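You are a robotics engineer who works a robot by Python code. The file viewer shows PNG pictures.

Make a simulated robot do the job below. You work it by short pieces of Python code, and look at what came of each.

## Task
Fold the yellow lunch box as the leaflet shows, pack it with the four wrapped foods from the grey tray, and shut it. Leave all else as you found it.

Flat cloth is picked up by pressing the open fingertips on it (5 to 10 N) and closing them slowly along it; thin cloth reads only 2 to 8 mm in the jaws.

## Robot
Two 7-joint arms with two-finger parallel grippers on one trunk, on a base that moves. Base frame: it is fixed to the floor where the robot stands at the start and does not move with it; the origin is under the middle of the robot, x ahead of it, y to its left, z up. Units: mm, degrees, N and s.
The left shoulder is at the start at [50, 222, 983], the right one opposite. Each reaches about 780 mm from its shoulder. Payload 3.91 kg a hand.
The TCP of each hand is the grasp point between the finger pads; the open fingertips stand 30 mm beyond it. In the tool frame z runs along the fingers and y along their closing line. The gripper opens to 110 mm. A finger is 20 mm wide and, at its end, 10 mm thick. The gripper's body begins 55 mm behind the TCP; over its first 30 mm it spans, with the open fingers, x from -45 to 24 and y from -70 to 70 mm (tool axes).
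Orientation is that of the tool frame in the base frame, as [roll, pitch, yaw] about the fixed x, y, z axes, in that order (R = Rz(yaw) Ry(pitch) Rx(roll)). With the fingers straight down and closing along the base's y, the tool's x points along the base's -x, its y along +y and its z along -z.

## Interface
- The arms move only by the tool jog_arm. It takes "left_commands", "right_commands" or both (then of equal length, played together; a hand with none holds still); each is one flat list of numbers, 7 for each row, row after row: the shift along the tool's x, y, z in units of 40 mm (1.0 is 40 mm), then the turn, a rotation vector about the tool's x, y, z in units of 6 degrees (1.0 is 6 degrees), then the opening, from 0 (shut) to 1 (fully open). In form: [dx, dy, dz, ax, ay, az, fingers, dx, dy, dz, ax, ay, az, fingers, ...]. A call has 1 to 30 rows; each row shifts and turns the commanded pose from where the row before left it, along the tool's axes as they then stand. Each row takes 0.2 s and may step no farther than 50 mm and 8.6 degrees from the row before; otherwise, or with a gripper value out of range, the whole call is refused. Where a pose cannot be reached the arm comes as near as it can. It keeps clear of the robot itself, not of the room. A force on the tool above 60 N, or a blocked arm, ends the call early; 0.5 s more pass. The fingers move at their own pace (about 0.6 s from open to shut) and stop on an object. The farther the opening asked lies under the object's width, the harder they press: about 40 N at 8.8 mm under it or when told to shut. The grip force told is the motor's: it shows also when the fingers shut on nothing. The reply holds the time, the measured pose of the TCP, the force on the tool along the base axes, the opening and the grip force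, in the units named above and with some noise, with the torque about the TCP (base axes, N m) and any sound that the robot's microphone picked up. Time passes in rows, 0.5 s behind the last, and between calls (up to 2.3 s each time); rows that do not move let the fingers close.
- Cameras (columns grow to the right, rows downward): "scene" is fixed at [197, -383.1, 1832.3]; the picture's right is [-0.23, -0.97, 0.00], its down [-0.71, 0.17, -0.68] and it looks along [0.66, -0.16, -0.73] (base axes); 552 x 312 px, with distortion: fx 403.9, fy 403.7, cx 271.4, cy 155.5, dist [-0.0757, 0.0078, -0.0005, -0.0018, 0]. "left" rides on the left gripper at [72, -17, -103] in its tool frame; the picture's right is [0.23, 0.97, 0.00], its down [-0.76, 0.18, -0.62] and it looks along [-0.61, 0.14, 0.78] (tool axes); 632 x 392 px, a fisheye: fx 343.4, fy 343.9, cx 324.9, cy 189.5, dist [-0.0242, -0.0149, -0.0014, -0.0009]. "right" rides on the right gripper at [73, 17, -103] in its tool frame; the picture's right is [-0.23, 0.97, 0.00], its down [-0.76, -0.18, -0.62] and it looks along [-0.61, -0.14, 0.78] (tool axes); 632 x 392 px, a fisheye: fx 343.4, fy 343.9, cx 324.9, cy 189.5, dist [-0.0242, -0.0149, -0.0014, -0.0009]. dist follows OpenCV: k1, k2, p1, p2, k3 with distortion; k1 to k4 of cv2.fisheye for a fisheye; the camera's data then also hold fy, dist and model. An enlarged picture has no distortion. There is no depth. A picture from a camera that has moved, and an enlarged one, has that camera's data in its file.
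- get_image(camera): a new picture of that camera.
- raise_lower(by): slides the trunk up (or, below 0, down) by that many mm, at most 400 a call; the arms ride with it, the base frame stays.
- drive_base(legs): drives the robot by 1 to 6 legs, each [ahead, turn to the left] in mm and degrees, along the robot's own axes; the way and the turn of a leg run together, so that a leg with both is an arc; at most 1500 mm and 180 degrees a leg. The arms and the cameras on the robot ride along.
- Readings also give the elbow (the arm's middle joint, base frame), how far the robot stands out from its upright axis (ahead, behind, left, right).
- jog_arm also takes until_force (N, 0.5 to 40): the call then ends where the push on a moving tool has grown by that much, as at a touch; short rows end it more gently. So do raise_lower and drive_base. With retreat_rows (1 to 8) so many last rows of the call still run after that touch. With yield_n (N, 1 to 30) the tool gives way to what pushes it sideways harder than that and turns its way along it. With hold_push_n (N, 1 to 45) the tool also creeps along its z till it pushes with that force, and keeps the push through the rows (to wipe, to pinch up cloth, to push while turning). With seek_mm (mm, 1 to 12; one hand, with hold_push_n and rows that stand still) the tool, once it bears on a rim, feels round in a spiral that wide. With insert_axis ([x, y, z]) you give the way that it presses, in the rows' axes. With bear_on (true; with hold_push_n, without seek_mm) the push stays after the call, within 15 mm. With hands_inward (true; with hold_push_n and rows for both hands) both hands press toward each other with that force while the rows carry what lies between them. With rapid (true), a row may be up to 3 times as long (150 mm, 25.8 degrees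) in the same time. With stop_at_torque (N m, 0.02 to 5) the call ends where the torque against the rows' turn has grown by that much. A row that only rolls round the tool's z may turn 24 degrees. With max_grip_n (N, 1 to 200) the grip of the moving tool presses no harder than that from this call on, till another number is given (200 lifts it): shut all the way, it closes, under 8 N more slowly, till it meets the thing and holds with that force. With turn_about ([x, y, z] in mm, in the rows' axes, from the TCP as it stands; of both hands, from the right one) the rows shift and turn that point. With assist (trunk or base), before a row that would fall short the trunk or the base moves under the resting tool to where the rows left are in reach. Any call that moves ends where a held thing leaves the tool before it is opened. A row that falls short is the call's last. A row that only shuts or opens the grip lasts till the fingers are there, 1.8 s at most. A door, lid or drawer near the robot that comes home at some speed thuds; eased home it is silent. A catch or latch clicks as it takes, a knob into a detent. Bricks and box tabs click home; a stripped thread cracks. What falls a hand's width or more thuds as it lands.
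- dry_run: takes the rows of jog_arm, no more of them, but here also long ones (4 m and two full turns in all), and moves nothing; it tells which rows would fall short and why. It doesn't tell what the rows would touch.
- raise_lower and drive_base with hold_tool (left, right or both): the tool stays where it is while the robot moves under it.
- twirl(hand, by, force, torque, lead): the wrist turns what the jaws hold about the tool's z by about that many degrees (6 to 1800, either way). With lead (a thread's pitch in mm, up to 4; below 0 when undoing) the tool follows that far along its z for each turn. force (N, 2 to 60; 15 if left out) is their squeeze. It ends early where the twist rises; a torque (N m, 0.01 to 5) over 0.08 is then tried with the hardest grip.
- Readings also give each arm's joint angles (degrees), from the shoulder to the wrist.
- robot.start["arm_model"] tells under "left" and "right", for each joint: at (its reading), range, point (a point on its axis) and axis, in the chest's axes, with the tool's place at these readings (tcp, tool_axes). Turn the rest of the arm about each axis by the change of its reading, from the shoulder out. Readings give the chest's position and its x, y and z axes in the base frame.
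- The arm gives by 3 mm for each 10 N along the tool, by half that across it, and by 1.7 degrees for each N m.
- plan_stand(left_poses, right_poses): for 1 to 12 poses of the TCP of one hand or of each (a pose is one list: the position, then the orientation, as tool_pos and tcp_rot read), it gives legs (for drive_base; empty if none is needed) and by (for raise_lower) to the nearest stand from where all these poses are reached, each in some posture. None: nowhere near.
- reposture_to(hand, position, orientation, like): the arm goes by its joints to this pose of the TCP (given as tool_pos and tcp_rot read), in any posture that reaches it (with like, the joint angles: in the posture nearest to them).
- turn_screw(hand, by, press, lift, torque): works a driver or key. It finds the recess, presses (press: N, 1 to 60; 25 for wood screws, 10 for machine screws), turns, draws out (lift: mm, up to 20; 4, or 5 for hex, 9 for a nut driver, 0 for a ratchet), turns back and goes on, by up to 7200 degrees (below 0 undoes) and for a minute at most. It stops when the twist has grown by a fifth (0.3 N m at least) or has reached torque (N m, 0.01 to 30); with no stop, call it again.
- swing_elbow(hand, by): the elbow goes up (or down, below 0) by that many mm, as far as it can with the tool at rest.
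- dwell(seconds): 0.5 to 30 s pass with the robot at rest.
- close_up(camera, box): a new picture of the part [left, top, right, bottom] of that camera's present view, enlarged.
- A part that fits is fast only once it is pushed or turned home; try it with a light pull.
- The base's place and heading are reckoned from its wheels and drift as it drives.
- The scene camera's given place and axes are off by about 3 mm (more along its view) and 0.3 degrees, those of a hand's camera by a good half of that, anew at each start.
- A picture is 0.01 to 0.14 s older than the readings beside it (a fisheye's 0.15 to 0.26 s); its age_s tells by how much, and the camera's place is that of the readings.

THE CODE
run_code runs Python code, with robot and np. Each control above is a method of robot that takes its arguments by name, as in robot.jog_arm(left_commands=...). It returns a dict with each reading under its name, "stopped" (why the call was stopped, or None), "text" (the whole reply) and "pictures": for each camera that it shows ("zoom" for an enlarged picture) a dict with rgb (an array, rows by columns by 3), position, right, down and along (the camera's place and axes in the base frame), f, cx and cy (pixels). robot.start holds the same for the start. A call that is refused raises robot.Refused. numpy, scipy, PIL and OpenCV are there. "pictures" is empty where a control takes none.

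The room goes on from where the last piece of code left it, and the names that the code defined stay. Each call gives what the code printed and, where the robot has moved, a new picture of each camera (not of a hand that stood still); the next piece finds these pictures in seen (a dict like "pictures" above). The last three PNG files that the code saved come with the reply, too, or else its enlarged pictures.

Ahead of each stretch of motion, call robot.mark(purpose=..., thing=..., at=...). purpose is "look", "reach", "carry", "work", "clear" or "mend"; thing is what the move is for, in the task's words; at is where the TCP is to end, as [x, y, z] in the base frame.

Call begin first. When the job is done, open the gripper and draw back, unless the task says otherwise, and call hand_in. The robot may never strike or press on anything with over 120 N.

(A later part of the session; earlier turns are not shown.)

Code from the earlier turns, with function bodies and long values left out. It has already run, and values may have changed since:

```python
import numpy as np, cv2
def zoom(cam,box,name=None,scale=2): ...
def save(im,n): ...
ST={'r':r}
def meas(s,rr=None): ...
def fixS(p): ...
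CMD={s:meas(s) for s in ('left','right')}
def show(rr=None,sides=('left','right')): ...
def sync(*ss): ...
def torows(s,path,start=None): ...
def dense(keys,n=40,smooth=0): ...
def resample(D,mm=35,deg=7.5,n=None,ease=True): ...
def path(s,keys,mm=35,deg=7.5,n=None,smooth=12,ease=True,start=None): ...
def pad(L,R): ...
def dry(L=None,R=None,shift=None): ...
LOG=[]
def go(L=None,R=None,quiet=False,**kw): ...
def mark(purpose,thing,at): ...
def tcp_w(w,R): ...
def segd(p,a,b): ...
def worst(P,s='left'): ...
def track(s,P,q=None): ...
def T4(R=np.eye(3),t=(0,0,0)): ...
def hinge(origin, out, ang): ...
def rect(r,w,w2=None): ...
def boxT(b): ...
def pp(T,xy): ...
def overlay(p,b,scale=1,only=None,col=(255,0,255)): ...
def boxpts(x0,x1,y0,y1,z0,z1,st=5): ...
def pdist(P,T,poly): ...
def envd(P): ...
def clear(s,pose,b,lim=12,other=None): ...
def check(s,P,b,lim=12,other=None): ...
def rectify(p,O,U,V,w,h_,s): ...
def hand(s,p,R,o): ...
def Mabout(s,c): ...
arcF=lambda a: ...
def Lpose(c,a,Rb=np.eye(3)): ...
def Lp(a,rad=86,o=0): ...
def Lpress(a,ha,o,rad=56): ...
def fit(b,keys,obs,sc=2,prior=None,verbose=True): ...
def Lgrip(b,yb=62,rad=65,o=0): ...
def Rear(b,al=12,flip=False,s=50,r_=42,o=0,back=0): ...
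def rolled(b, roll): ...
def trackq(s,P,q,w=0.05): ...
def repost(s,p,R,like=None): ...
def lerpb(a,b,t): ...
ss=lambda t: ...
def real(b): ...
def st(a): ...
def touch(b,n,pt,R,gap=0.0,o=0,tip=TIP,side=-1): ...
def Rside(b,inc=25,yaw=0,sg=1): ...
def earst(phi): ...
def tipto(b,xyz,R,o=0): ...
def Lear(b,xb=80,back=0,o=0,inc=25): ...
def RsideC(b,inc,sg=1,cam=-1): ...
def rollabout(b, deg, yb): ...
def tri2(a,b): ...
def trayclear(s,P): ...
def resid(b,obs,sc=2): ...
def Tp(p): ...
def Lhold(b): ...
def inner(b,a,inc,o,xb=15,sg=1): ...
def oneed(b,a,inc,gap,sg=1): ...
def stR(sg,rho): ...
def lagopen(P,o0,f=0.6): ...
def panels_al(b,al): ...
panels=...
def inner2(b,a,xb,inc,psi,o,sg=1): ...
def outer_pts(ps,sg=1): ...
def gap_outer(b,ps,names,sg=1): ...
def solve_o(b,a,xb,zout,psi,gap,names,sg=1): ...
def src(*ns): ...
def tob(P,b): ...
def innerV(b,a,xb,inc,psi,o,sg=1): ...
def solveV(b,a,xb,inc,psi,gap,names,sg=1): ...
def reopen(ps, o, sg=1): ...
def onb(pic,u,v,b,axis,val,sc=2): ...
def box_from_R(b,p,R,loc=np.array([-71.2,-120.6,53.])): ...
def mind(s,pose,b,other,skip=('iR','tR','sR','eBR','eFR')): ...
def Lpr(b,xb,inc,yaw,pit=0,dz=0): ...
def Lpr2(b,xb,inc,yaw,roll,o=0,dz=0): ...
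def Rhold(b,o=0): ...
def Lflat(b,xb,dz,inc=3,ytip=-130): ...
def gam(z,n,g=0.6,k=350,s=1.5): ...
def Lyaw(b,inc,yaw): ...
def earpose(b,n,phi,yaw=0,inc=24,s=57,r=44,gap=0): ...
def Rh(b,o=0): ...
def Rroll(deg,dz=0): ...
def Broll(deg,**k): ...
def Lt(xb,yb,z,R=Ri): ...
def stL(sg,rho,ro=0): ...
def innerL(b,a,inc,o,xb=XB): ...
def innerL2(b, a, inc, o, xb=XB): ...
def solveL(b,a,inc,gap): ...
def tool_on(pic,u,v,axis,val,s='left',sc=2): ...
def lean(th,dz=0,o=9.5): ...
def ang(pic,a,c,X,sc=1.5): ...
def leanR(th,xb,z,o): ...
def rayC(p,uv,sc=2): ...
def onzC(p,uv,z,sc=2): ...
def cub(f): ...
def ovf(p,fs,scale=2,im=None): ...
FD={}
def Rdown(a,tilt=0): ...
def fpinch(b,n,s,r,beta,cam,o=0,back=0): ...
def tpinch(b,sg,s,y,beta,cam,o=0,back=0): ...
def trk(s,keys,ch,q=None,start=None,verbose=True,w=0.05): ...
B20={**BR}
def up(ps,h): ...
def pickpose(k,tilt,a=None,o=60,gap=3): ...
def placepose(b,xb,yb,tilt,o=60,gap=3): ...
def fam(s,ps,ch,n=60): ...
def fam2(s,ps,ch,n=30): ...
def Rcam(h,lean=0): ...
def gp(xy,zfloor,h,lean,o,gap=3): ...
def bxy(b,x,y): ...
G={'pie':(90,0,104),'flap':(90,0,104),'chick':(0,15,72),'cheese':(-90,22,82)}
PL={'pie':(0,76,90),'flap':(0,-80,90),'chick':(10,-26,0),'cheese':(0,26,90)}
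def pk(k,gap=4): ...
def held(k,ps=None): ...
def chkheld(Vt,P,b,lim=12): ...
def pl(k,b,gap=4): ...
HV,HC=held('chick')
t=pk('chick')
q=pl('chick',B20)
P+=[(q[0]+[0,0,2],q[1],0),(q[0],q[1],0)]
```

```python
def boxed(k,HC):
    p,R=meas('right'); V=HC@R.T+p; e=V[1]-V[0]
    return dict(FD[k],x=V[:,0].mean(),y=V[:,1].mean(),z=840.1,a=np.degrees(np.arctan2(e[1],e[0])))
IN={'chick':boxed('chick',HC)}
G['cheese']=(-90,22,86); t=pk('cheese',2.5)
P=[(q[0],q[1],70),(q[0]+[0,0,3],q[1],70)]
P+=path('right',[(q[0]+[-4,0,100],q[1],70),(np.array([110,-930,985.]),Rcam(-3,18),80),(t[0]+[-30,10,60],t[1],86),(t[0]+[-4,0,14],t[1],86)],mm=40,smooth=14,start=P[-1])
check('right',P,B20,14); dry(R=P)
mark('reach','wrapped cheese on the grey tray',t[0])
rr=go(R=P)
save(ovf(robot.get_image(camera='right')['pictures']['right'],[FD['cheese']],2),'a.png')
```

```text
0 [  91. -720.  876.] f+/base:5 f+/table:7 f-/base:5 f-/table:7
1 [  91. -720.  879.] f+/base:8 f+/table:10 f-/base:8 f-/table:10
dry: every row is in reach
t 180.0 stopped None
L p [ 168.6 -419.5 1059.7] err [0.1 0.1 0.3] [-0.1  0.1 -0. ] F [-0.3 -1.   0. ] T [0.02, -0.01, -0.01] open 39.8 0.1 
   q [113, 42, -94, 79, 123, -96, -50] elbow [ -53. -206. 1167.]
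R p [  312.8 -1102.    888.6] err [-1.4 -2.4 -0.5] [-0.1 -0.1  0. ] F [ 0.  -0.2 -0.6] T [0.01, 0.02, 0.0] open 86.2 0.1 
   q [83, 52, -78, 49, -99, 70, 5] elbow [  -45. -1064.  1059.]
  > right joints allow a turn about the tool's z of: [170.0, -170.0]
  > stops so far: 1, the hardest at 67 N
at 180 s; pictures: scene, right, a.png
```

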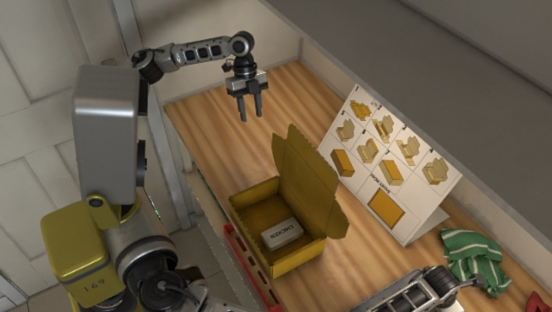

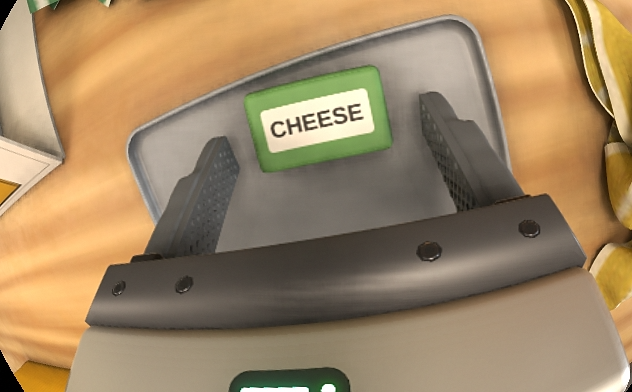

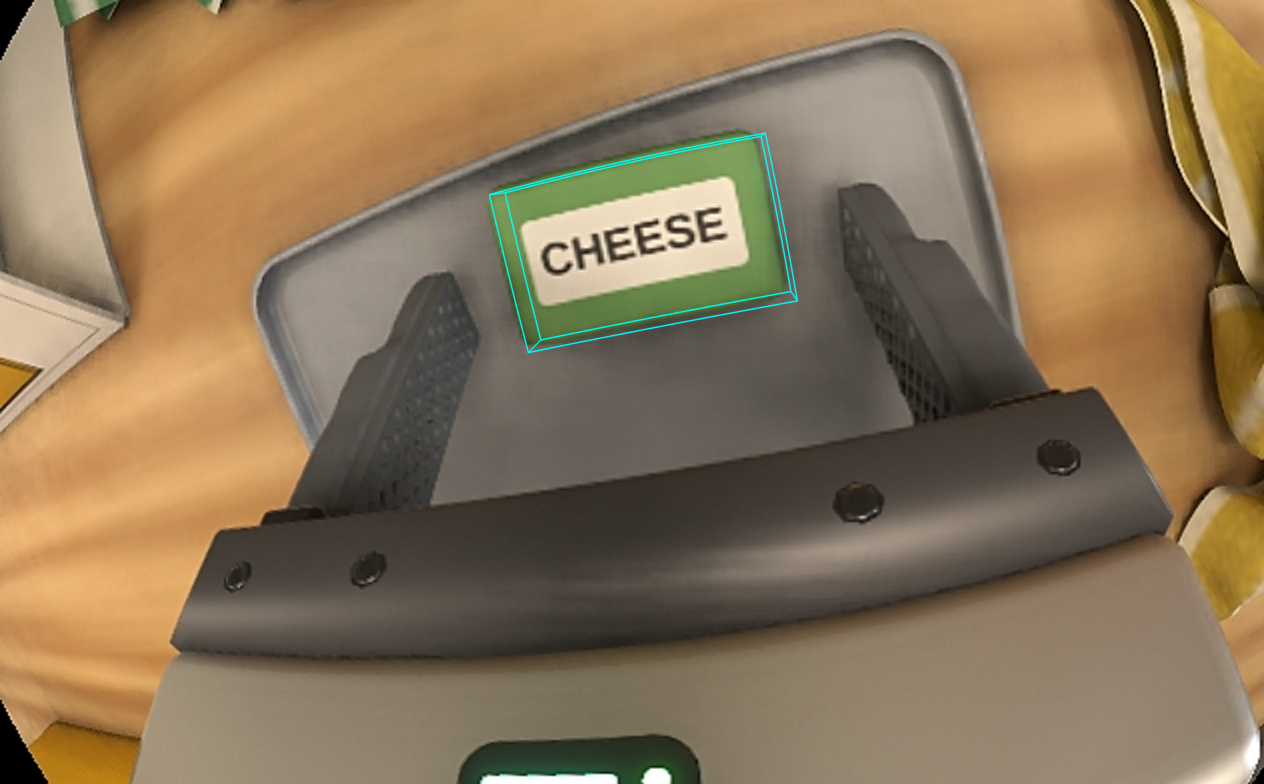

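```python
FD['cheese']['x']+=1.5; FD['cheese']['y']+=1
t=pk('cheese',2.0); t=(t[0]+[3.5,0,0],t[1],t[2])
P=[(t[0]+[0,0,5],t[1],86),(t[0],t[1],84),(t[0],t[1],0)]
rr=go(R=P,max_grip_n=15)
```

```text
t 182.9 stopped None
L p [ 168.4 -419.2 1059.7] err [-0.1  0.3  0.3] [-0.   0.1 -0. ] F [ 0.1  0.3 -0.2] T [0.03, -0.01, 0.01] open 39.8 0.1 
   q [113, 42, -94, 79, 123, -96, -50] elbow [ -53. -206. 1167.]
R p [  321.6 -1099.9   875.5] err [-1.6 -1.3  0.9] [-0.  -0.1  0.1] F [-0.9 -0.   4.9] T [-0.11, -0.02, -0.04] open 64.2 12.2 
   q [82, 50, -78, 45, -99, 69, 3] elbow [  -36. -1054.  1049.]
  > right joints allow a turn about the tool's z of: [170.0, -170.0]
  > stops so far: 1, the hardest at 67 N
at 183 s; pictures: scene, right
```

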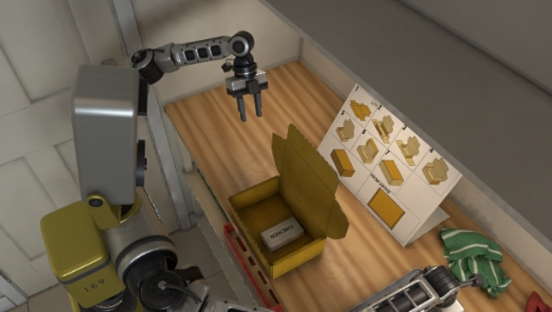

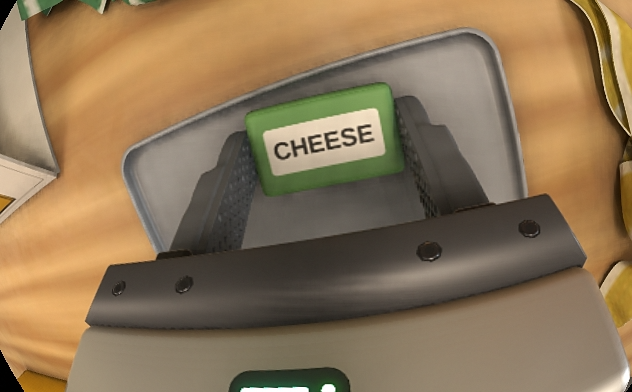

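```python
FD['cheese']['L']=65
HV,HC=held('cheese')
q=pl('cheese',B20,2.0)
P=path('right',[(t[0]+[-14,3,50],t[1],0),(np.array([215,-1020,980.]),Rcam(25,22),0)],mm=38,smooth=14)
check('right',P,B20,25); dry(R=P)
mark('carry','wrapped cheese into the lunch box',q[0])
rr=go(R=P,quiet=True)
print(rr['stopped'],rr['right_opening'])
if not rr['stopped'] and rr['right_opening']>60:
    ST['r']=robot.drive_base(legs=[[-80,0]]); LOG.append(ST['r']['text']); sync(); show()
    print([l for l in ST['r']['text'].split('\n') if l.startswith(('robot x','trunk','chest'))])
```

```text
0 [  318. -1098.   892.] f+/table:23 f-/table:23
dry: every row is in reach
None 64.2
t 186.1 stopped None
L p [  87.5 -421.7 1058.9] err [0. 0. 0.] [0. 0. 0.] F [ 0.4 -0.5 -0.1] T [0.01, -0.02, -0.01] open 39.8 0.1 
   q [113, 42, -94, 79, 123, -96, -50] elbow [-129. -210. 1162.]
R p [  133.2 -1021.6   979.9] err [0. 0. 0.] [0. 0. 0.] F [-0.4 -0.5 -0.2] T [-0.03, 0.02, 0.02] open 64.2 11.9 
   q [88, 70, -72, 87, -89, 84, -7] elbow [ -202. -1116.  1076.]
  > stops so far: 1, the hardest at 67 N
['trunk travel left (down, up): [-316.0, 167.0]', 'robot x, y, heading: [737.7, -59.8, -72.6]', 'chest position: [738.2, -60.9, 1073.8]', 'chest axes: [[0.2999, -0.954, 0.0003], [0.954, 0.2999, 0.0], [-0.0001, 0.0003, 1.0]]']
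at 186 s; pictures: scene, right, left
```

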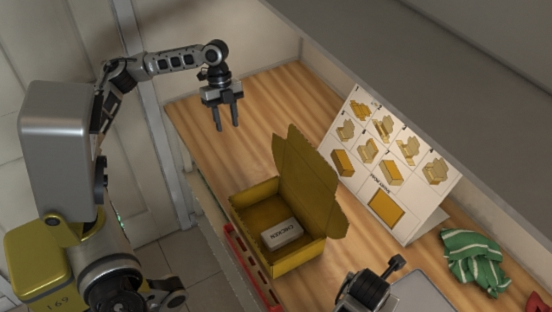

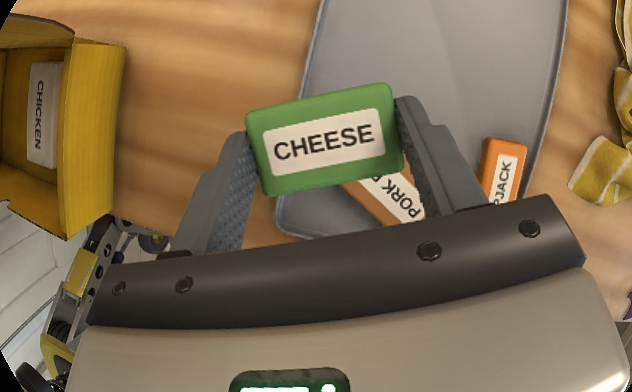

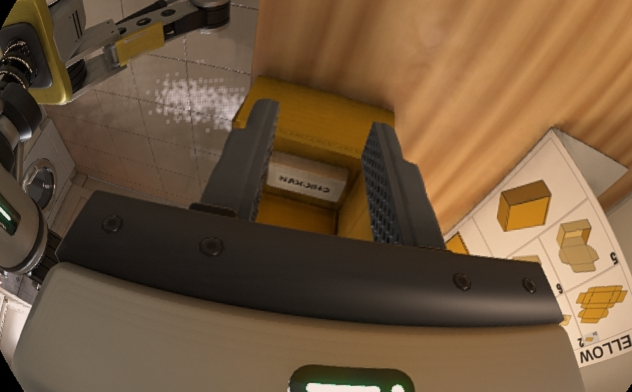

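```python
zr=zoom('right',[0,0,250,250]); im=overlay(zr,B20,2,only=['sR','iL','B','F','base']); im=ovf(zr,IN.values(),2,im); save(np.uint8(np.clip((im/255.)**0.7*300,0,255)),'a.png')
z=fixS(zoom('scene',[220,170,335,285])); im=overlay(z,B20,2.4,only=['sR','iL','B','F','base']); im=ovf(z,IN.values(),2.4,im); save(np.uint8(np.clip((im/255.)**0.7*300,0,255)),'b.png')
print(IN['chick'], tob(np.array([IN['chick']['x'],IN['chick']['y'],840]),B20))
V=HC@q[1].T+q[0]; print(np.round(tob(V,B20),1))
```

```text
{'x': np.float64(98.94081074480677), 'y': np.float64(-719.0466538155274), 'a': np.float64(0.29923560818346023), 'L': np.float64(110.13795527375476), 'W': 56, 'H': 24, 'z': 840.1} [[  6.4 -25.3   1.3]]
[[ 31.5  43.7   0.4]
 [-33.5  43.8   0.4]
 [-33.6   4.2   0.5]
 [ 31.4   4.1   0.5]
 [ 31.5  43.7  13.4]
 [-33.5  43.8  13.4]
 [-33.6   4.2  13.5]
 [ 31.4   4.1  13.5]]
at 186 s; pictures: a.png, b.png
```

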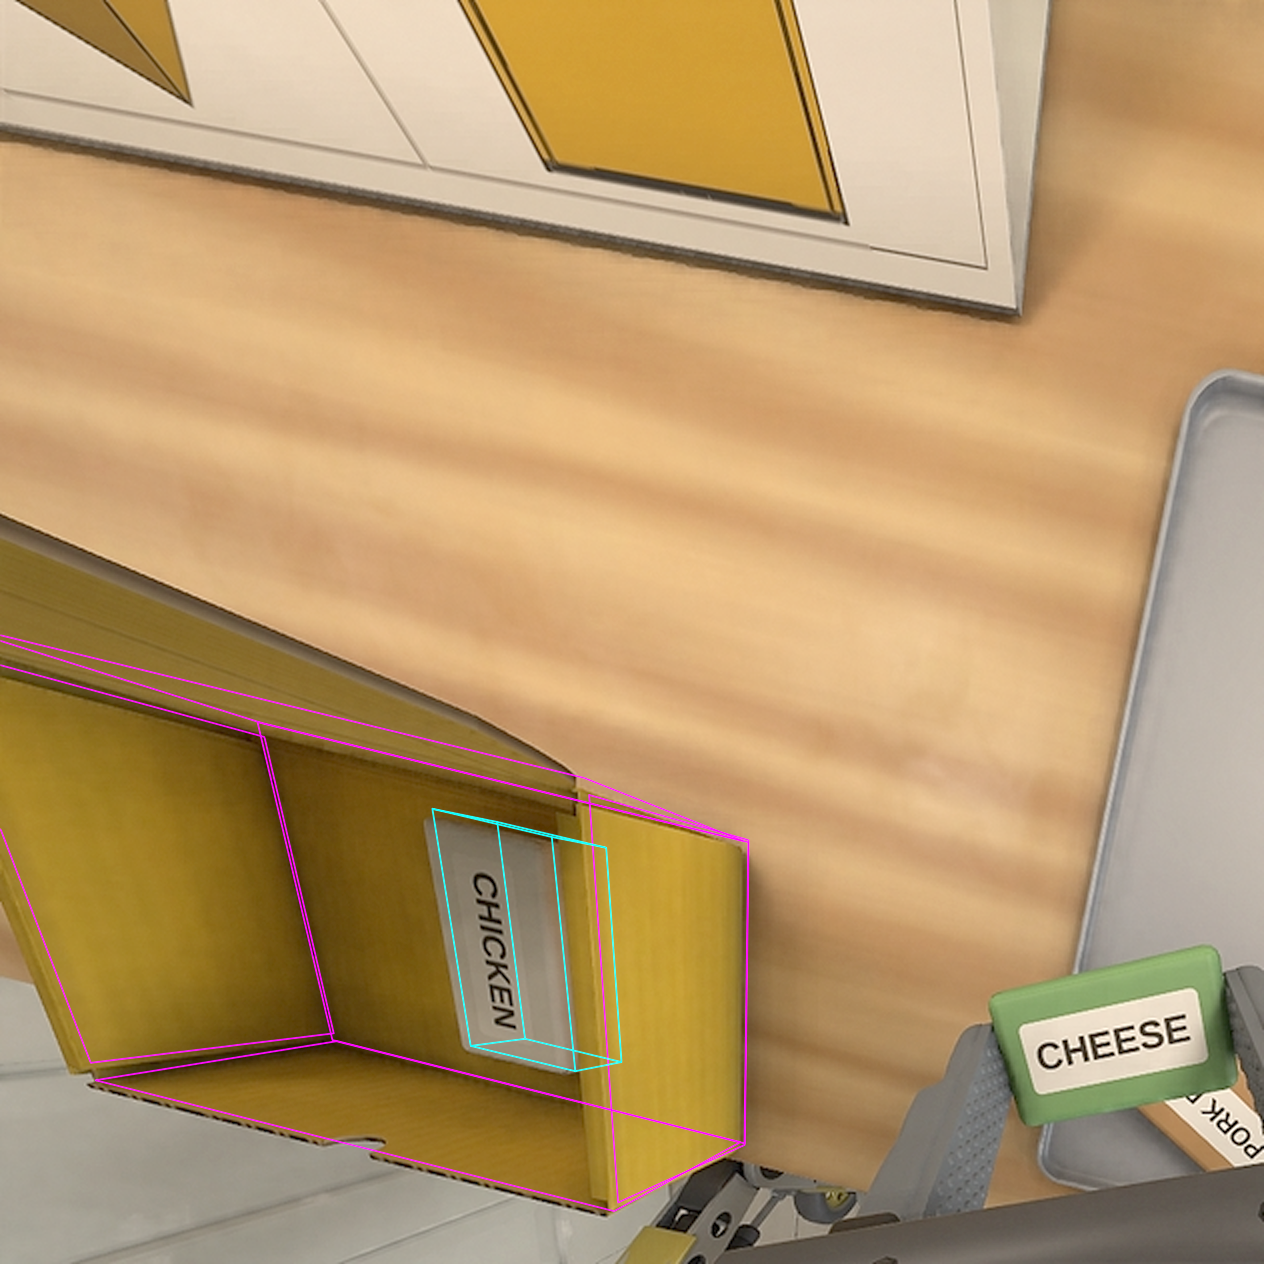

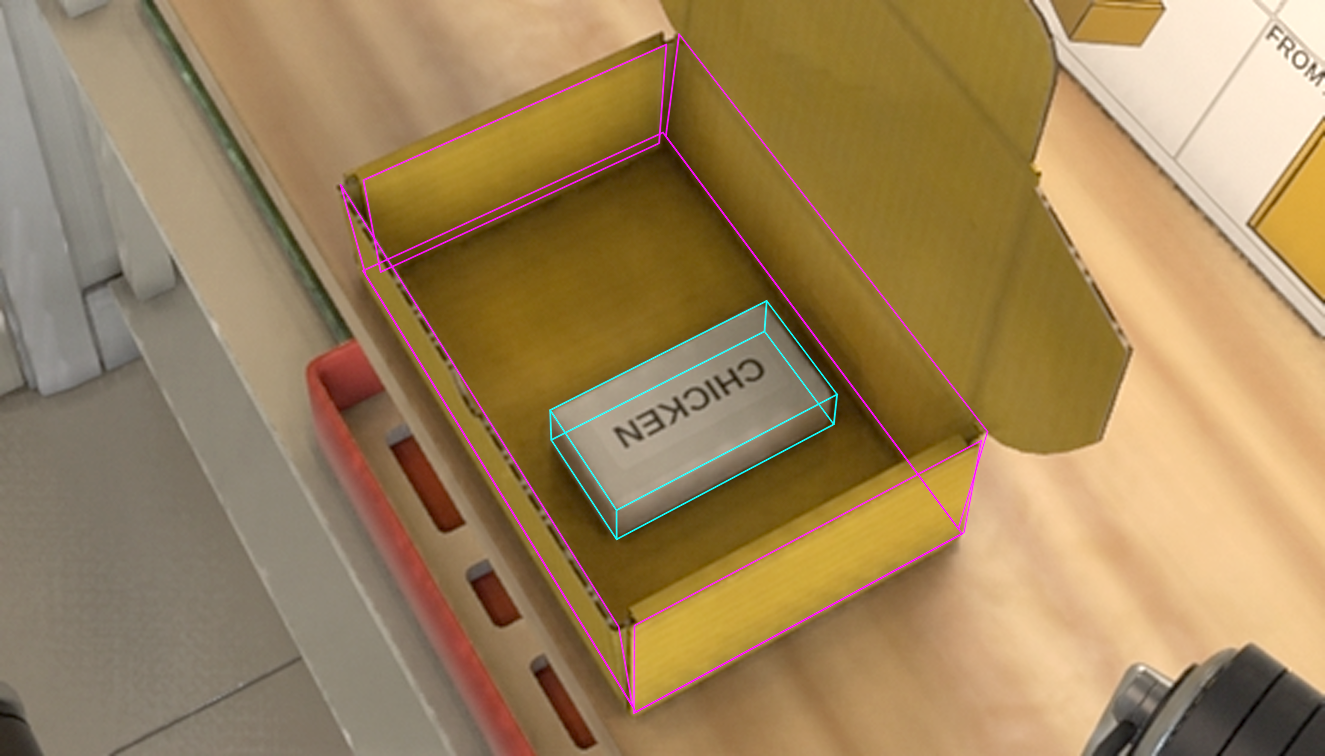

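```python
B21={**B20,'x':91,'y':-691.5}
PL['cheese']=(4,28,90); q=pl('cheese',B21,2.8)
P=path('right',[(np.array([88,-870,995.]),Rcam(65,22),0),(q[0]+[-2,-15,112],q[1],0),(q[0]+[0,2,50],q[1],0),(q[0]+[0,0,8],q[1],0)],mm=36,smooth=14)
P+=[(q[0]+[0,0,2],q[1],0),(q[0],q[1],0)]
check('right',P,B21,14,other=(*CMD['left'],40)); chkheld(HV,P,B21,14); dry(R=P)
rr=go(R=P)
```

```text
13 [  95. -675.  882.] f+/base:12 f+/table:13 f-/base:12 f-/table:13 body/B:13 body/lid:12
14 [  95. -675.  876.] f+/base:6 f+/table:7 f-/base:6 f-/table:7 body/B:12 body/lid:12
15 [  95. -675.  874.] f+/base:4 f+/table:5 f-/base:4 f-/table:5 body/B:12 body/lid:12
held 13 [  95. -675.  882.] ['base:9']
held 14 [  95. -675.  876.] ['base:3']
held 15 [  95. -675.  874.] ['base:1']
dry: every row is in reach
t 189.9 stopped None
L p [  87.2 -421.7 1058.7] err [-0.3 -0.  -0.2] [0. 0. 0.] F [0.2 0.4 0.3] T [-0.0, 0.02, 0.05] open 39.8 0.0 
   q [113, 42, -94, 79, 123, -96, -50] elbow [-129. -210. 1162.]
R p [  96.  -675.9  874.6] err [ 1.  -1.2  0.1] [ 0.2 -0.1  0. ] F [0.1 0.2 1.8] T [0.02, 0.0, 0.04] open 64.2 12.2 
   q [78, 33, -78, 92, -88, 77, -31] elbow [ -65. -987. 1022.]
  > right joints allow a turn about the tool's z of: [200.0, -140.0]
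  > stops so far: 1, the hardest at 67 N
at 190 s; pictures: scene, right
```

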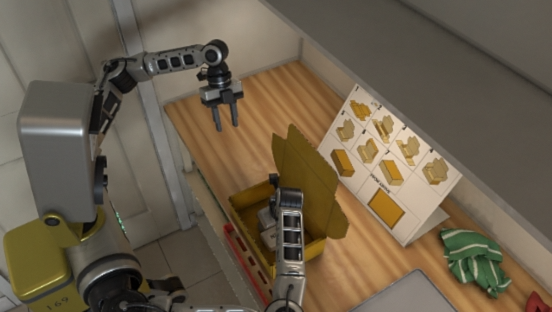

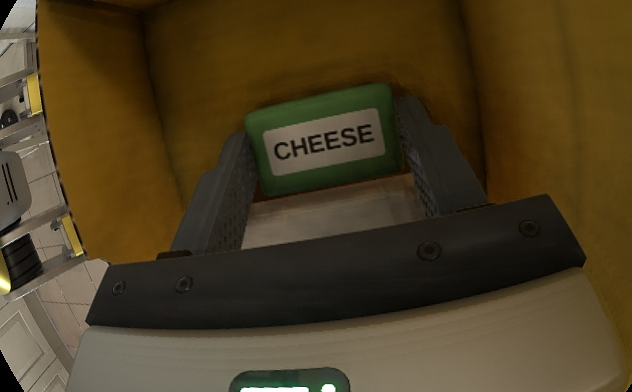

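```python
IN['cheese']=boxed('cheese',HC)
G['pie']=(90,0,108); t=pk('pie',4)
P=[(q[0],q[1],78),(q[0]+[0,0,3],q[1],78)]
P+=path('right',[(q[0]+[-6,-18,102],q[1],78),(np.array([82,-900,985.]),Rcam(120,10),95),(t[0]+[0,12,75],t[1],108),(t[0]+[0,0,28],t[1],108)],mm=40,smooth=14,start=P[-1])
check('right',P,B21,12); dry(R=P)
mark('reach','wrapped pork pie on the grey tray',t[0])
rr=go(R=P)
save(ovf(robot.get_image(camera='right')['pictures']['right'],[FD['pie'],FD['flap']],2),'a.png')
```

```text
0 [  95. -675.  874.] f+/base:4 f+/table:5 f-/base:4 f-/table:5 body/B:12
1 [  95. -675.  877.] f+/base:7 f+/table:8 f-/base:7 f-/table:8
dry: every row is in reach
t 194.4 stopped None
L p [  87.3 -421.8 1058.7] err [-0.2 -0.  -0.2] [0. 0. 0.] F [-0.6  0.3 -0.1] T [-0.02, -0.03, 0.02] open 39.8 0.1 
   q [113, 42, -94, 79, 123, -97, -50] elbow [-131. -210. 1160.]
R p [  102.5 -1069.4   903.5] err [-0.9 -0.4  0.5] [0.  0.2 0.3] F [ 1.  -0.3  0.3] T [-0.01, 0.0, -0.01] open 107.2 0.1 
   q [84, 66, -77, 76, -94, 97, -139] elbow [ -181. -1105.  1064.]
  > right joints allow a turn about the tool's z of: [310.0, -30.0]
  > stops so far: 1, the hardest at 67 N
at 194 s; pictures: scene, right, a.png
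```

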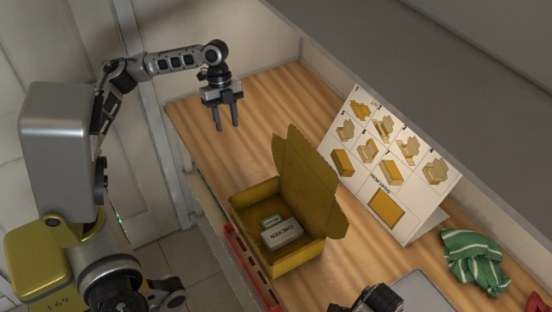

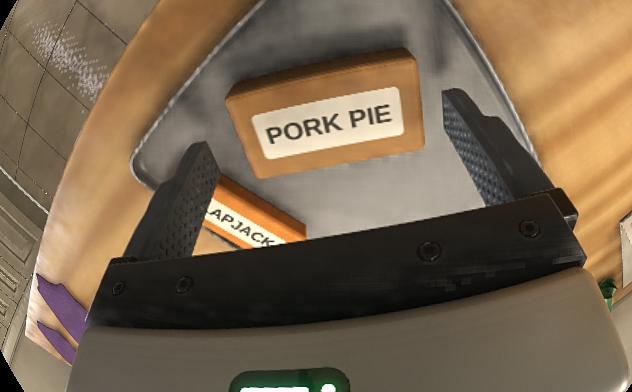

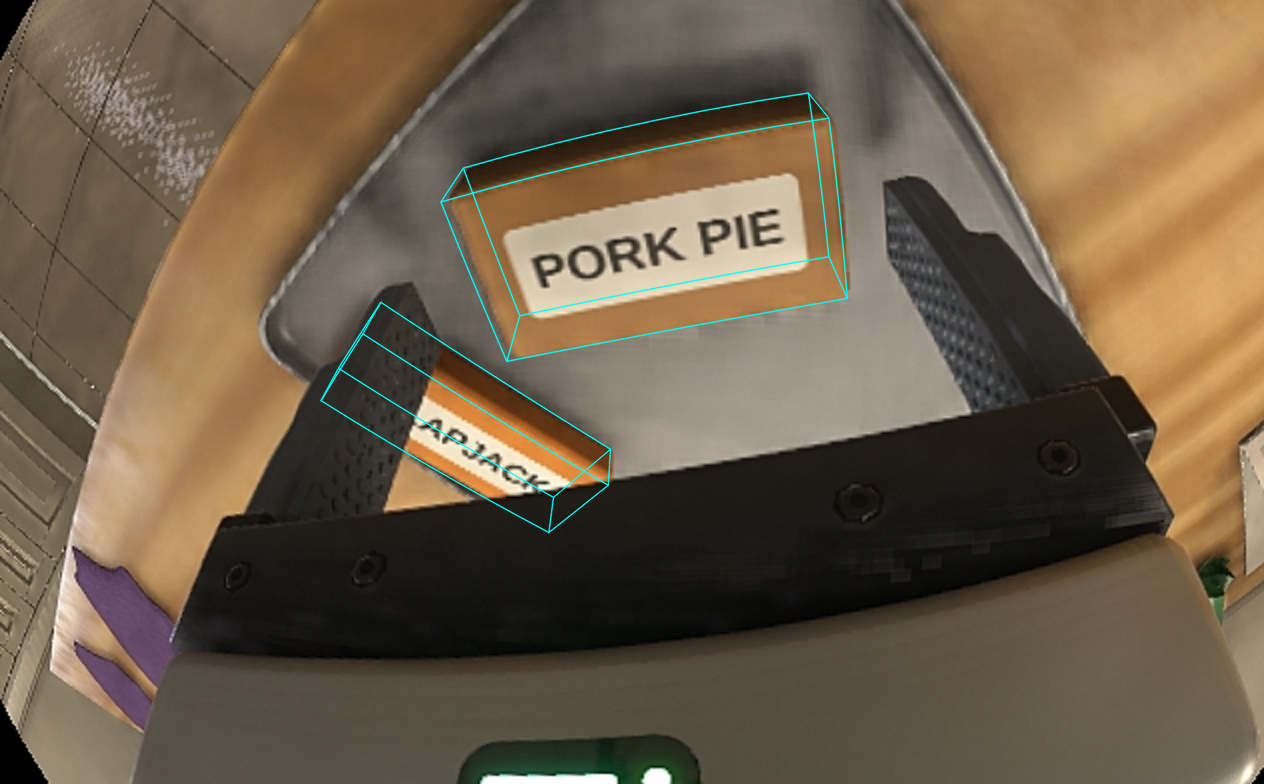

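```python
t=(t[0]+[1,1,0],t[1],t[2])
P=[(t[0]+[0,0,10],t[1],108),(t[0],t[1],107),(t[0],t[1],0)]
rr=go(R=P,max_grip_n=15)
print(np.round(tob(cub(IN['cheese']),B21),1)[:4])
FD['pie']['L']=rr['right_opening']+0.5; FD['pie']['x']+=0.5; FD['pie']['y']+=0.5
HV,HC=held('pie'); PL['pie']=(0,74,90); q=pl('pie',B21,4.2)
print(np.round(tob(HC@q[1].T+q[0],B21),1)[:4])
P=path('right',[(t[0]+[-3,10,70],t[1],0),(np.array([84,-900,995.]),Rcam(115,0),0),(q[0]+[-3,-20,115],q[1],0),(q[0]+[0,0,60],q[1],0),(q[0]+[0,0,8],q[1],0)],mm=36,smooth=14)
P+=[(q[0]+[0,0,2],q[1],0),(q[0],q[1],0)]
check('right',P,B21,12,other=(*CMD['left'],40)); chkheld(HV,P,B21,14); dry(R=P)
```

```text
t 197.1 stopped None
L p [  87.3 -421.9 1058.7] err [-0.2 -0.1 -0.2] [0. 0. 0.] F [-0.  -0.1  0.6] T [-0.01, 0.01, 0.0] open 39.8 0.0 
   q [113, 42, -94, 79, 123, -97, -50] elbow [-131. -211. 1163.]
R p [  103.7 -1067.6   875.2] err [-0.8  0.5  0.2] [0.1 0.2 0.3] F [-0.2  0.3 -0.4] T [-0.05, -0.01, -0.01] open 89.4 11.4 
   q [80, 66, -77, 76, -95, 93, -139] elbow [ -179. -1106.  1054.]
  > right joints allow a turn about the tool's z of: [310.0, -30.0]
  > stops so far: 1, the hardest at 67 N
[[ 36.5  44.6   1.4]
 [-28.5  44.7   1.4]
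 [-28.5   5.1   1.4]
 [ 36.5   5.    1.4]]
[[-45.8  49.5   1.5]
 [ 44.1  49.1   1.5]
 [ 44.3  96.8   1.3]
 [-45.6  97.2   1.3]]
18 [  91. -618.  876.] f+/base:8 f+/table:9 f-/base:8 f-/table:9
19 [  91. -618.  874.] f+/base:6 f+/table:7 f-/base:6 f-/table:7
held 17 [  91. -618.  882.] ['base:9']
held 18 [  91. -618.  876.] ['base:3']
held 19 [  91. -618.  874.] ['base:1']
dry: every row is in reach
at 197 s; pictures: scene, right
```

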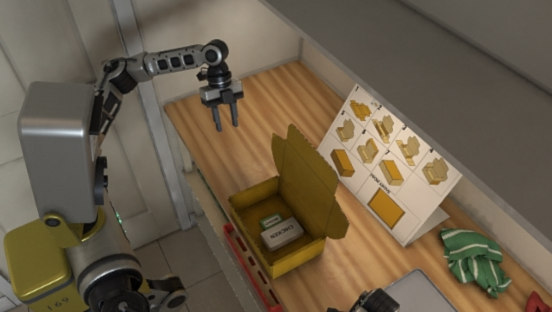

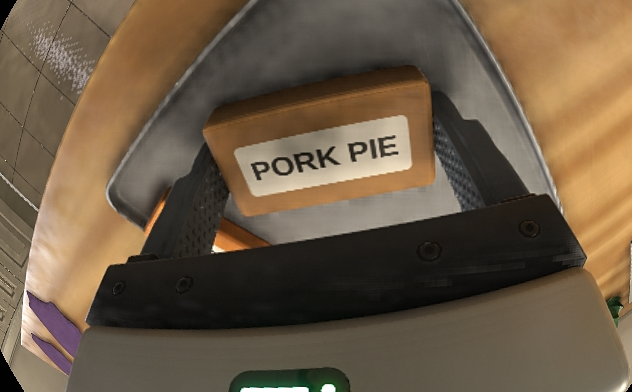

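```python
mark('carry','wrapped pork pie into the lunch box',q[0])
rr=go(R=P)
gam(zoom('right',[150,0,520,300]),'a.png',0.6,380,1.6)
```

```text
t 201.6 stopped None
L p [  87.3 -421.8 1058.7] err [-0.2 -0.  -0.2] [0. 0. 0.] F [-0.1 -1.1 -0.3] T [-0.04, -0.01, -0.03] open 39.8 0.1 
   q [113, 42, -94, 79, 123, -97, -50] elbow [-130. -209. 1160.]
R p [  91.8 -616.4  873.5] err [ 0.6  1.1 -0.8] [-0.2  0.   0.3] F [-0.6  0.9 -0.4] T [0.01, 0.06, 0.01] open 89.4 11.9 
   q [90, 12, -91, 79, -90, 89, -21] elbow [ -29. -878. 1066.]
  > right joints allow a turn about the tool's z of: [190.0, -150.0]
  > stops so far: 1, the hardest at 67 N
at 202 s; pictures: scene, right, a.png
```

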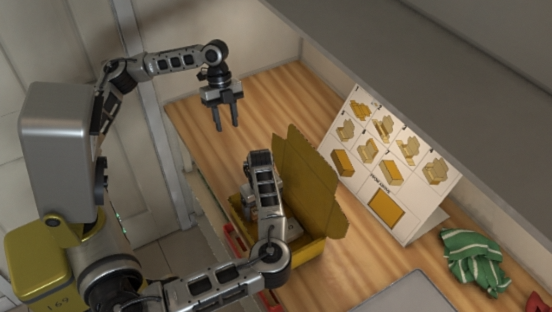

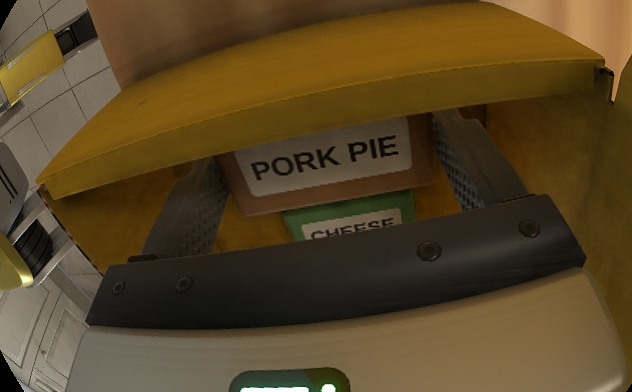

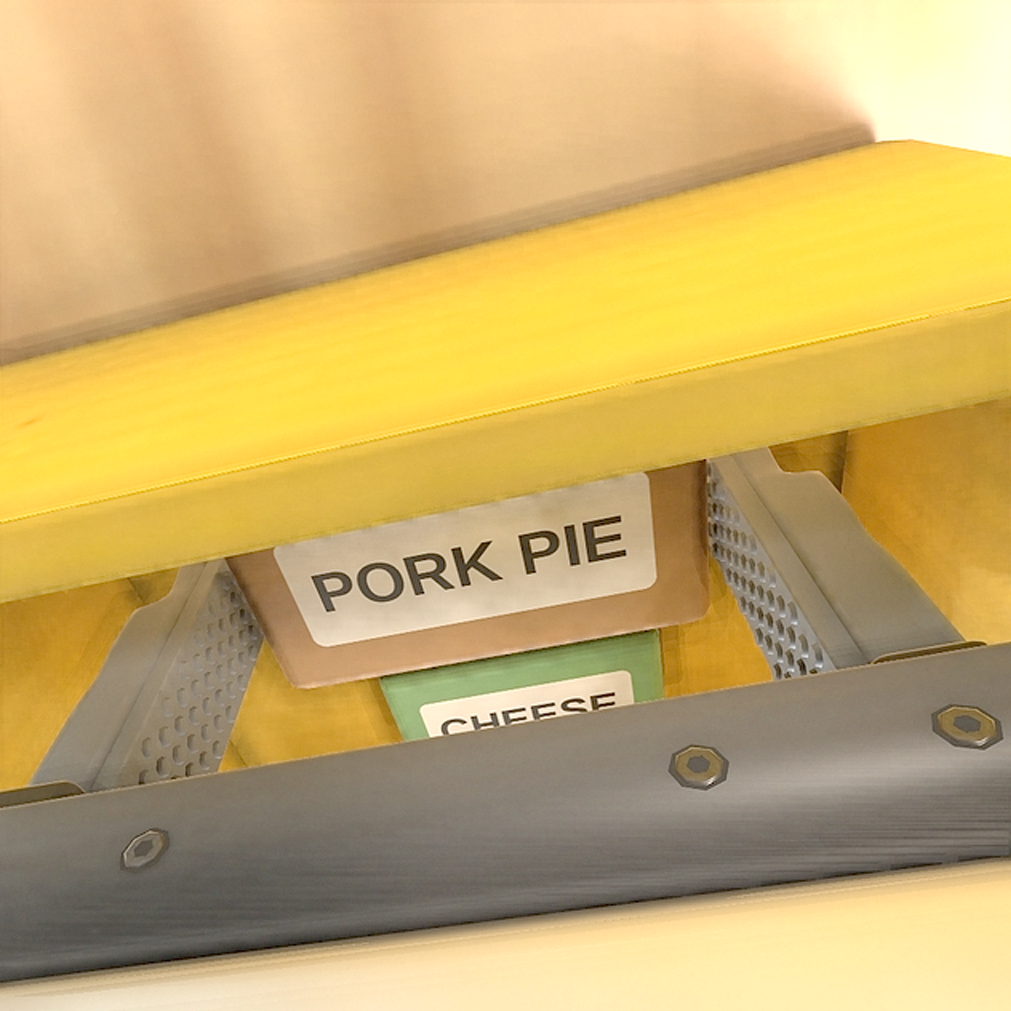

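```python
IN['pie']=boxed('pie',HC)
G['flap']=(90,0,107); t=pk('flap',4)
P=[(q[0]-[0,0,0.8],q[1],0),(q[0]-[0,0,0.8],q[1],101),(q[0]+[0,0,2],q[1],101)]
P+=path('right',[(q[0]+[-2,-6,102],q[1],101),(np.array([86,-900,985.]),Rcam(92,0),104),(t[0]+[-4,25,75],t[1],107),(t[0]+[0,0,22],t[1],107)],mm=42,smooth=12,start=P[-1])
check('right',P,B21,12,other=(*CMD['left'],40)); dry(R=P)
mark('reach','wrapped flapjack on the grey tray',t[0])
rr=go(R=P[1:])
save(ovf(robot.get_image(camera='right')['pictures']['right'],[FD['flap']],2),'a.png')
```

```text
0 [  91. -618.  874.] f+/base:5 f+/table:6 f-/base:5 f-/table:6
1 [  91. -618.  874.] f+/base:5 f+/table:6 f-/base:5 f-/table:6
2 [  91. -618.  876.] f+/base:8 f+/table:9 f-/base:8 f-/table:9
dry: every row is in reach
t 206.1 stopped None
L p [  87.2 -421.7 1058.8] err [-0.3 -0.  -0.1] [-0.2 -0.   0.1] F [-0.3 -0.6  0.3] T [0.04, -0.05, 0.02] open 39.8 0.0 
   q [112, 43, -94, 79, 123, -96, -50] elbow [-133. -210. 1162.]
R p [  117.1 -1159.3   900.3] err [ 1.5 -0.2  3.3] [ 0.  -0.1  0.1] F [-0.2  0.9 -0.3] T [0.0, 0.0, -0.02] open 108.9 0.0 
   q [88, 63, -83, 53, -94, 94, -105] elbow [ -166. -1099.  1075.]
  > right joints allow a turn about the tool's z of: [270.0, -60.0]
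  > stops so far: 1, the hardest at 67 N
at 206 s; pictures: scene, right, a.png
```

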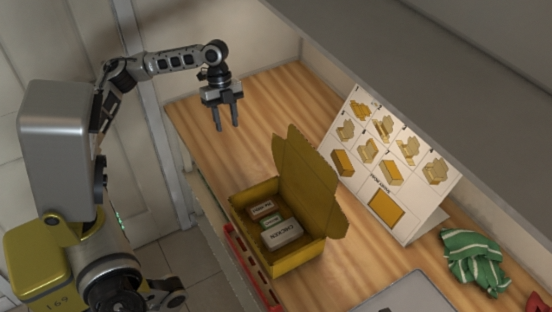

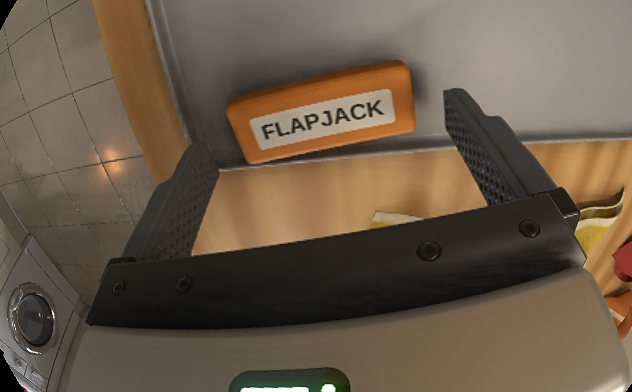

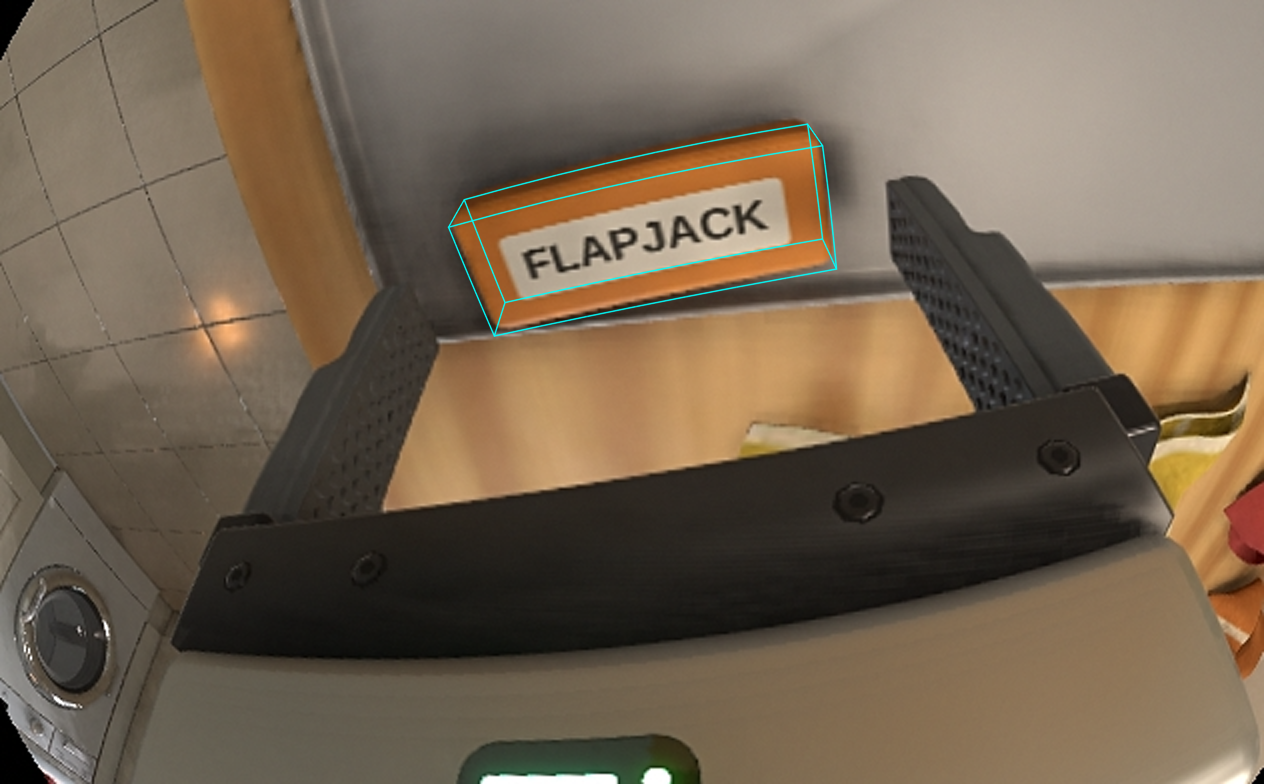

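```python
FD['flap']['y']+=1.5
t=pk('flap',3.2); t=(t[0]+[-1,0,0],t[1],t[2])
P=[(t[0]+[0,0,8],t[1],107),(t[0],t[1],106),(t[0],t[1],0)]
rr=go(R=P,max_grip_n=15)
FD['flap']['L']=rr['right_opening']+0.5
HV,HC=held('flap'); PL['flap']=(0,-77,90); q=pl('flap',B21,rr['right_tool_pos'][2]-871-0.3)
print(np.round(tob(HC@q[1].T+q[0],B21),1)[:4]); print(np.round(tob(cub(IN['chick']),B20),1)[:4])
P=path('right',[(t[0]+[-8,15,70],t[1],0),(np.array([86,-930,990.]),Rcam(92,0),0),(q[0]+[-3,-12,112],q[1],0),(q[0]+[0,0,60],q[1],0),(q[0]+[0,0,8],q[1],0)],mm=36,smooth=14)
P+=[(q[0]+[0,0,2],q[1],0),(q[0],q[1],0)]
check('right',P,B21,12,other=(*CMD['left'],40)); chkheld(HV,P,B21,14); dry(R=P)
```

```text
t 208.6 stopped None
L p [  87.3 -421.8 1058.7] err [-0.2 -0.  -0.2] [ 0.  -0.1  0. ] F [ 0.3 -1.2  0.9] T [-0.01, -0.02, 0.0] open 39.8 0.1 
   q [113, 42, -93, 79, 123, -97, -50] elbow [-130. -211. 1159.]
R p [  115.6 -1157.8   877. ] err [ 1.  -0.3  2.8] [-0.1 -0.  -0. ] F [-0.1  0.4 -0.1] T [-0.01, 0.01, -0.01] open 89.5 12.4 
   q [86, 63, -83, 54, -94, 92, -104] elbow [ -167. -1096.  1062.]
  > right joints allow a turn about the tool's z of: [270.0, -60.0]
  > stops so far: 1, the hardest at 67 N
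[[-45.  -93.2   1.1]
 [ 45.  -93.2   1.1]
 [ 45.  -60.2   1.1]
 [-45.  -60.2   1.1]]
[[-48.4 -53.8   1.4]
 [ 61.7 -52.8   1.4]
 [ 61.3   3.2   1.4]
 [-48.9   2.2   1.4]]
16 [  91. -768.  878.] f+/base:9 f+/table:10 f-/base:9 f-/table:10
17 [  91. -768.  876.] f+/base:7 f+/table:8 f-/base:7 f-/table:8
held 15 [  91. -768.  884.] ['base:9']
held 16 [  91. -768.  878.] ['base:3']
held 17 [  91. -768.  876.] ['base:1']
dry: every row is in reach
at 209 s; pictures: scene, right
```

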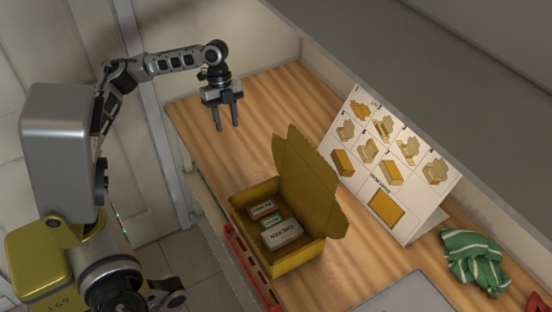

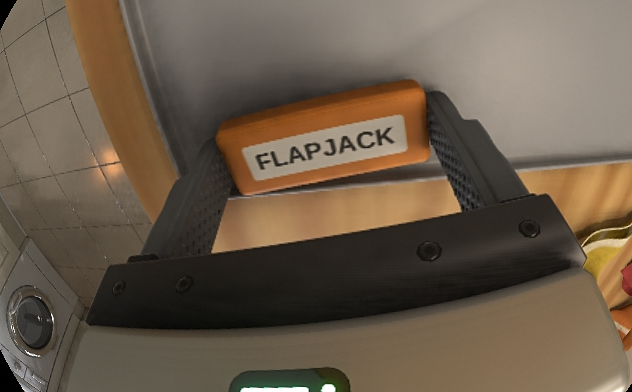

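```python
P[-2]=(q[0]+[0,0,1.2],q[1],0); P[-1]=(q[0]-[0,0,0.8],q[1],0)
mark('carry','wrapped flapjack into the lunch box',q[0])
rr=go(R=P)
```

```text
t 212.7 stopped None
L p [  87.3 -421.8 1058.8] err [-0.2 -0.  -0.1] [ 0.  -0.1  0. ] F [ 0.2  0.4 -0.7] T [0.05, -0.01, 0.02] open 39.8 0.0 
   q [112, 42, -94, 79, 123, -96, -50] elbow [-131. -211. 1159.]
R p [  91.6 -768.2  875. ] err [ 0.9  0.3 -0. ] [-0.2 -0.1 -0. ] F [ 0.1 -0.2  0.7] T [0.02, 0.03, 0.02] open 89.5 12.1 
   q [87, 37, -88, 95, -92, 91, -30] elbow [  -74. -1003.  1062.]
  > right joints allow a turn about the tool's z of: [200.0, -140.0]
  > stops so far: 1, the hardest at 67 N
at 213 s; pictures: scene, right
```

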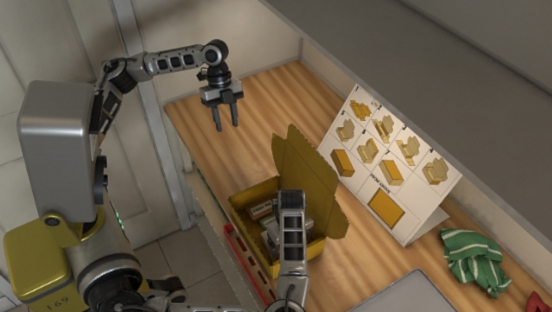

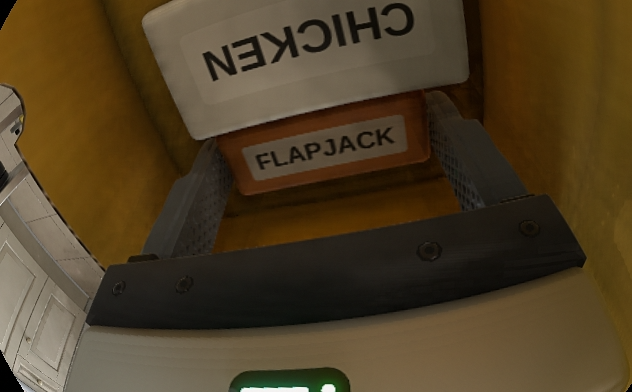

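```python
IN['flap']=boxed('flap',HC)
BLf={**B20,'x':93.5,'y':-697,'z':840}; BRf={**B20,'x':91.5,'y':-692.5}
BE=20
preR=fpinch(BRf,'dR',90,112,BE,1,40); preL=fpinch(BLf,'dL',90,112,BE,-1,40)
q=(CMD['right'][0],CMD['right'][1])
P=[(q[0],q[1],101),(q[0]+[0,0,3],q[1],101)]
P+=path('right',[(q[0]+[-2,-2,98],q[1],101),(np.array([108,-895,1030.]),Rcam(90,14),60),(preR[0]+[-25,-18,0],preR[1],40),preR],mm=36,smooth=12,start=P[-1])
n=len(P); PLh=[(*CMD['left'],40)]*(n-8)+path('left',[(preL[0]+[-12,35,4],preL[1],40),preL],n=8,smooth=14)
check('right',P,BRf,14); check('left',PLh,BLf,14); print(n,worst(PLh)); dry(L=PLh,R=P)
print(preR[0],preL[0])
```

```text
0 [  91. -768.  875.] f+/base:6 f+/table:8 f-/base:6 f-/table:8
1 [  91. -768.  878.] f+/base:9 f+/table:11 f-/base:9 f-/table:11
12 (-210, 199)
dry: every row is in reach
[ 188.6 -906.1 1050.6] [ 192.  -484.1 1051.9]
at 213 s; pictures: scene
```

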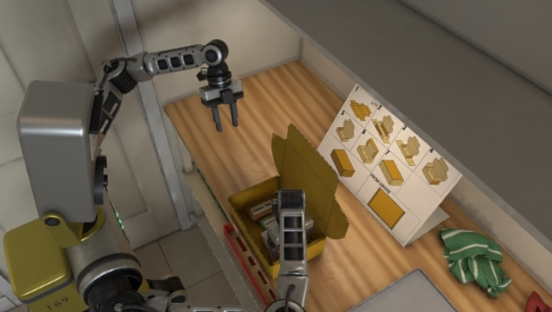

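```python
mark('reach',"the lid's two side flaps",preR[0])
rr=go(L=PLh,R=P,max_grip_n=200)
```

```text
t 216.0 stopped None
L p [ 195.2 -482.9 1054.3] err [3.2 1.2 2.4] [-0.1 -0.1 -0. ] F [ 0.9 -0.2  0.1] T [0.01, -0.01, 0.02] open 39.8 0.0 
   q [107, 13, -92, 34, 118, -101, -65] elbow [ -61. -345. 1157.]
R p [ 189.9 -906.8 1049.7] err [ 1.3 -0.7 -0.9] [ 0.1 -0.1 -0. ] F [ 0.9 -0.9 -0.7] T [-0.02, -0.02, 0.04] open 40.2 0.1 
   q [101, 33, -75, 38, -78, 111, -74] elbow [ -68. -981. 1130.]
  > left joints allow a turn about the tool's z of: [100.0, -240.0]
  > right joints allow a turn about the tool's z of: [250.0, -90.0]
  > stops so far: 1, the hardest at 67 N
at 216 s; pictures: scene, right, left
```

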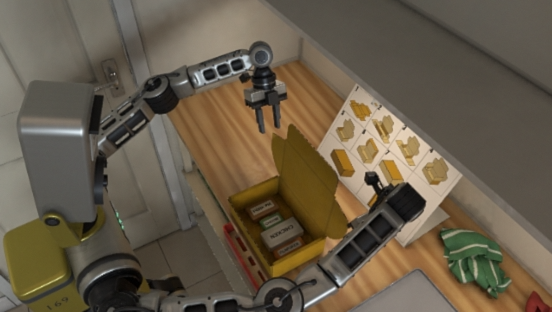

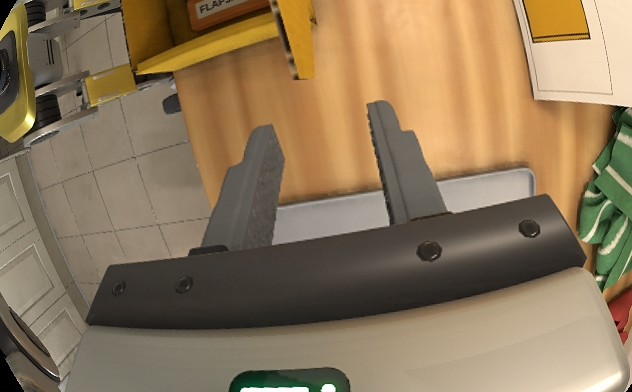

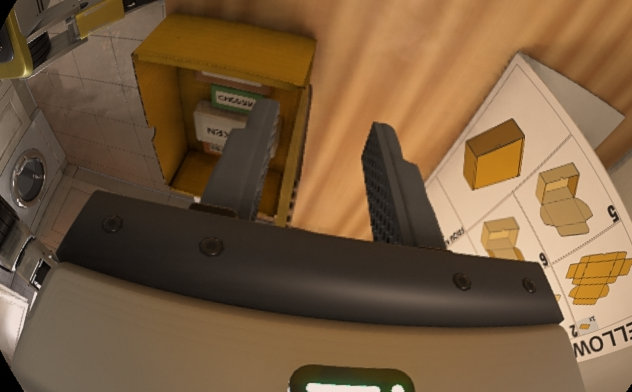

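```python
zr=zoom('right',[150,0,400,200]); im=overlay(zr,BRf,2,only=['sR','dR','tR']); save(np.uint8(np.clip((im/255.)**0.7*300,0,255)),'a.png')
zl=zoom('left',[120,0,380,260]); im=overlay(zl,BLf,2,only=['sL','dL','tL','F','lid']); save(np.uint8(np.clip((im/255.)**0.7*300,0,255)),'b.png')
z=fixS(zoom('scene',[215,110,375,290])); im=overlay(z,B20,2.4,only=['sR','iL','dL','dR','F','tuck']); save(np.uint8(np.clip((im/255.)**0.7*300,0,255)),'c.png')
D0=dict(r=zr,l=zl,s=z)
```

```text
at 216 s; pictures: a.png, b.png, c.png
```

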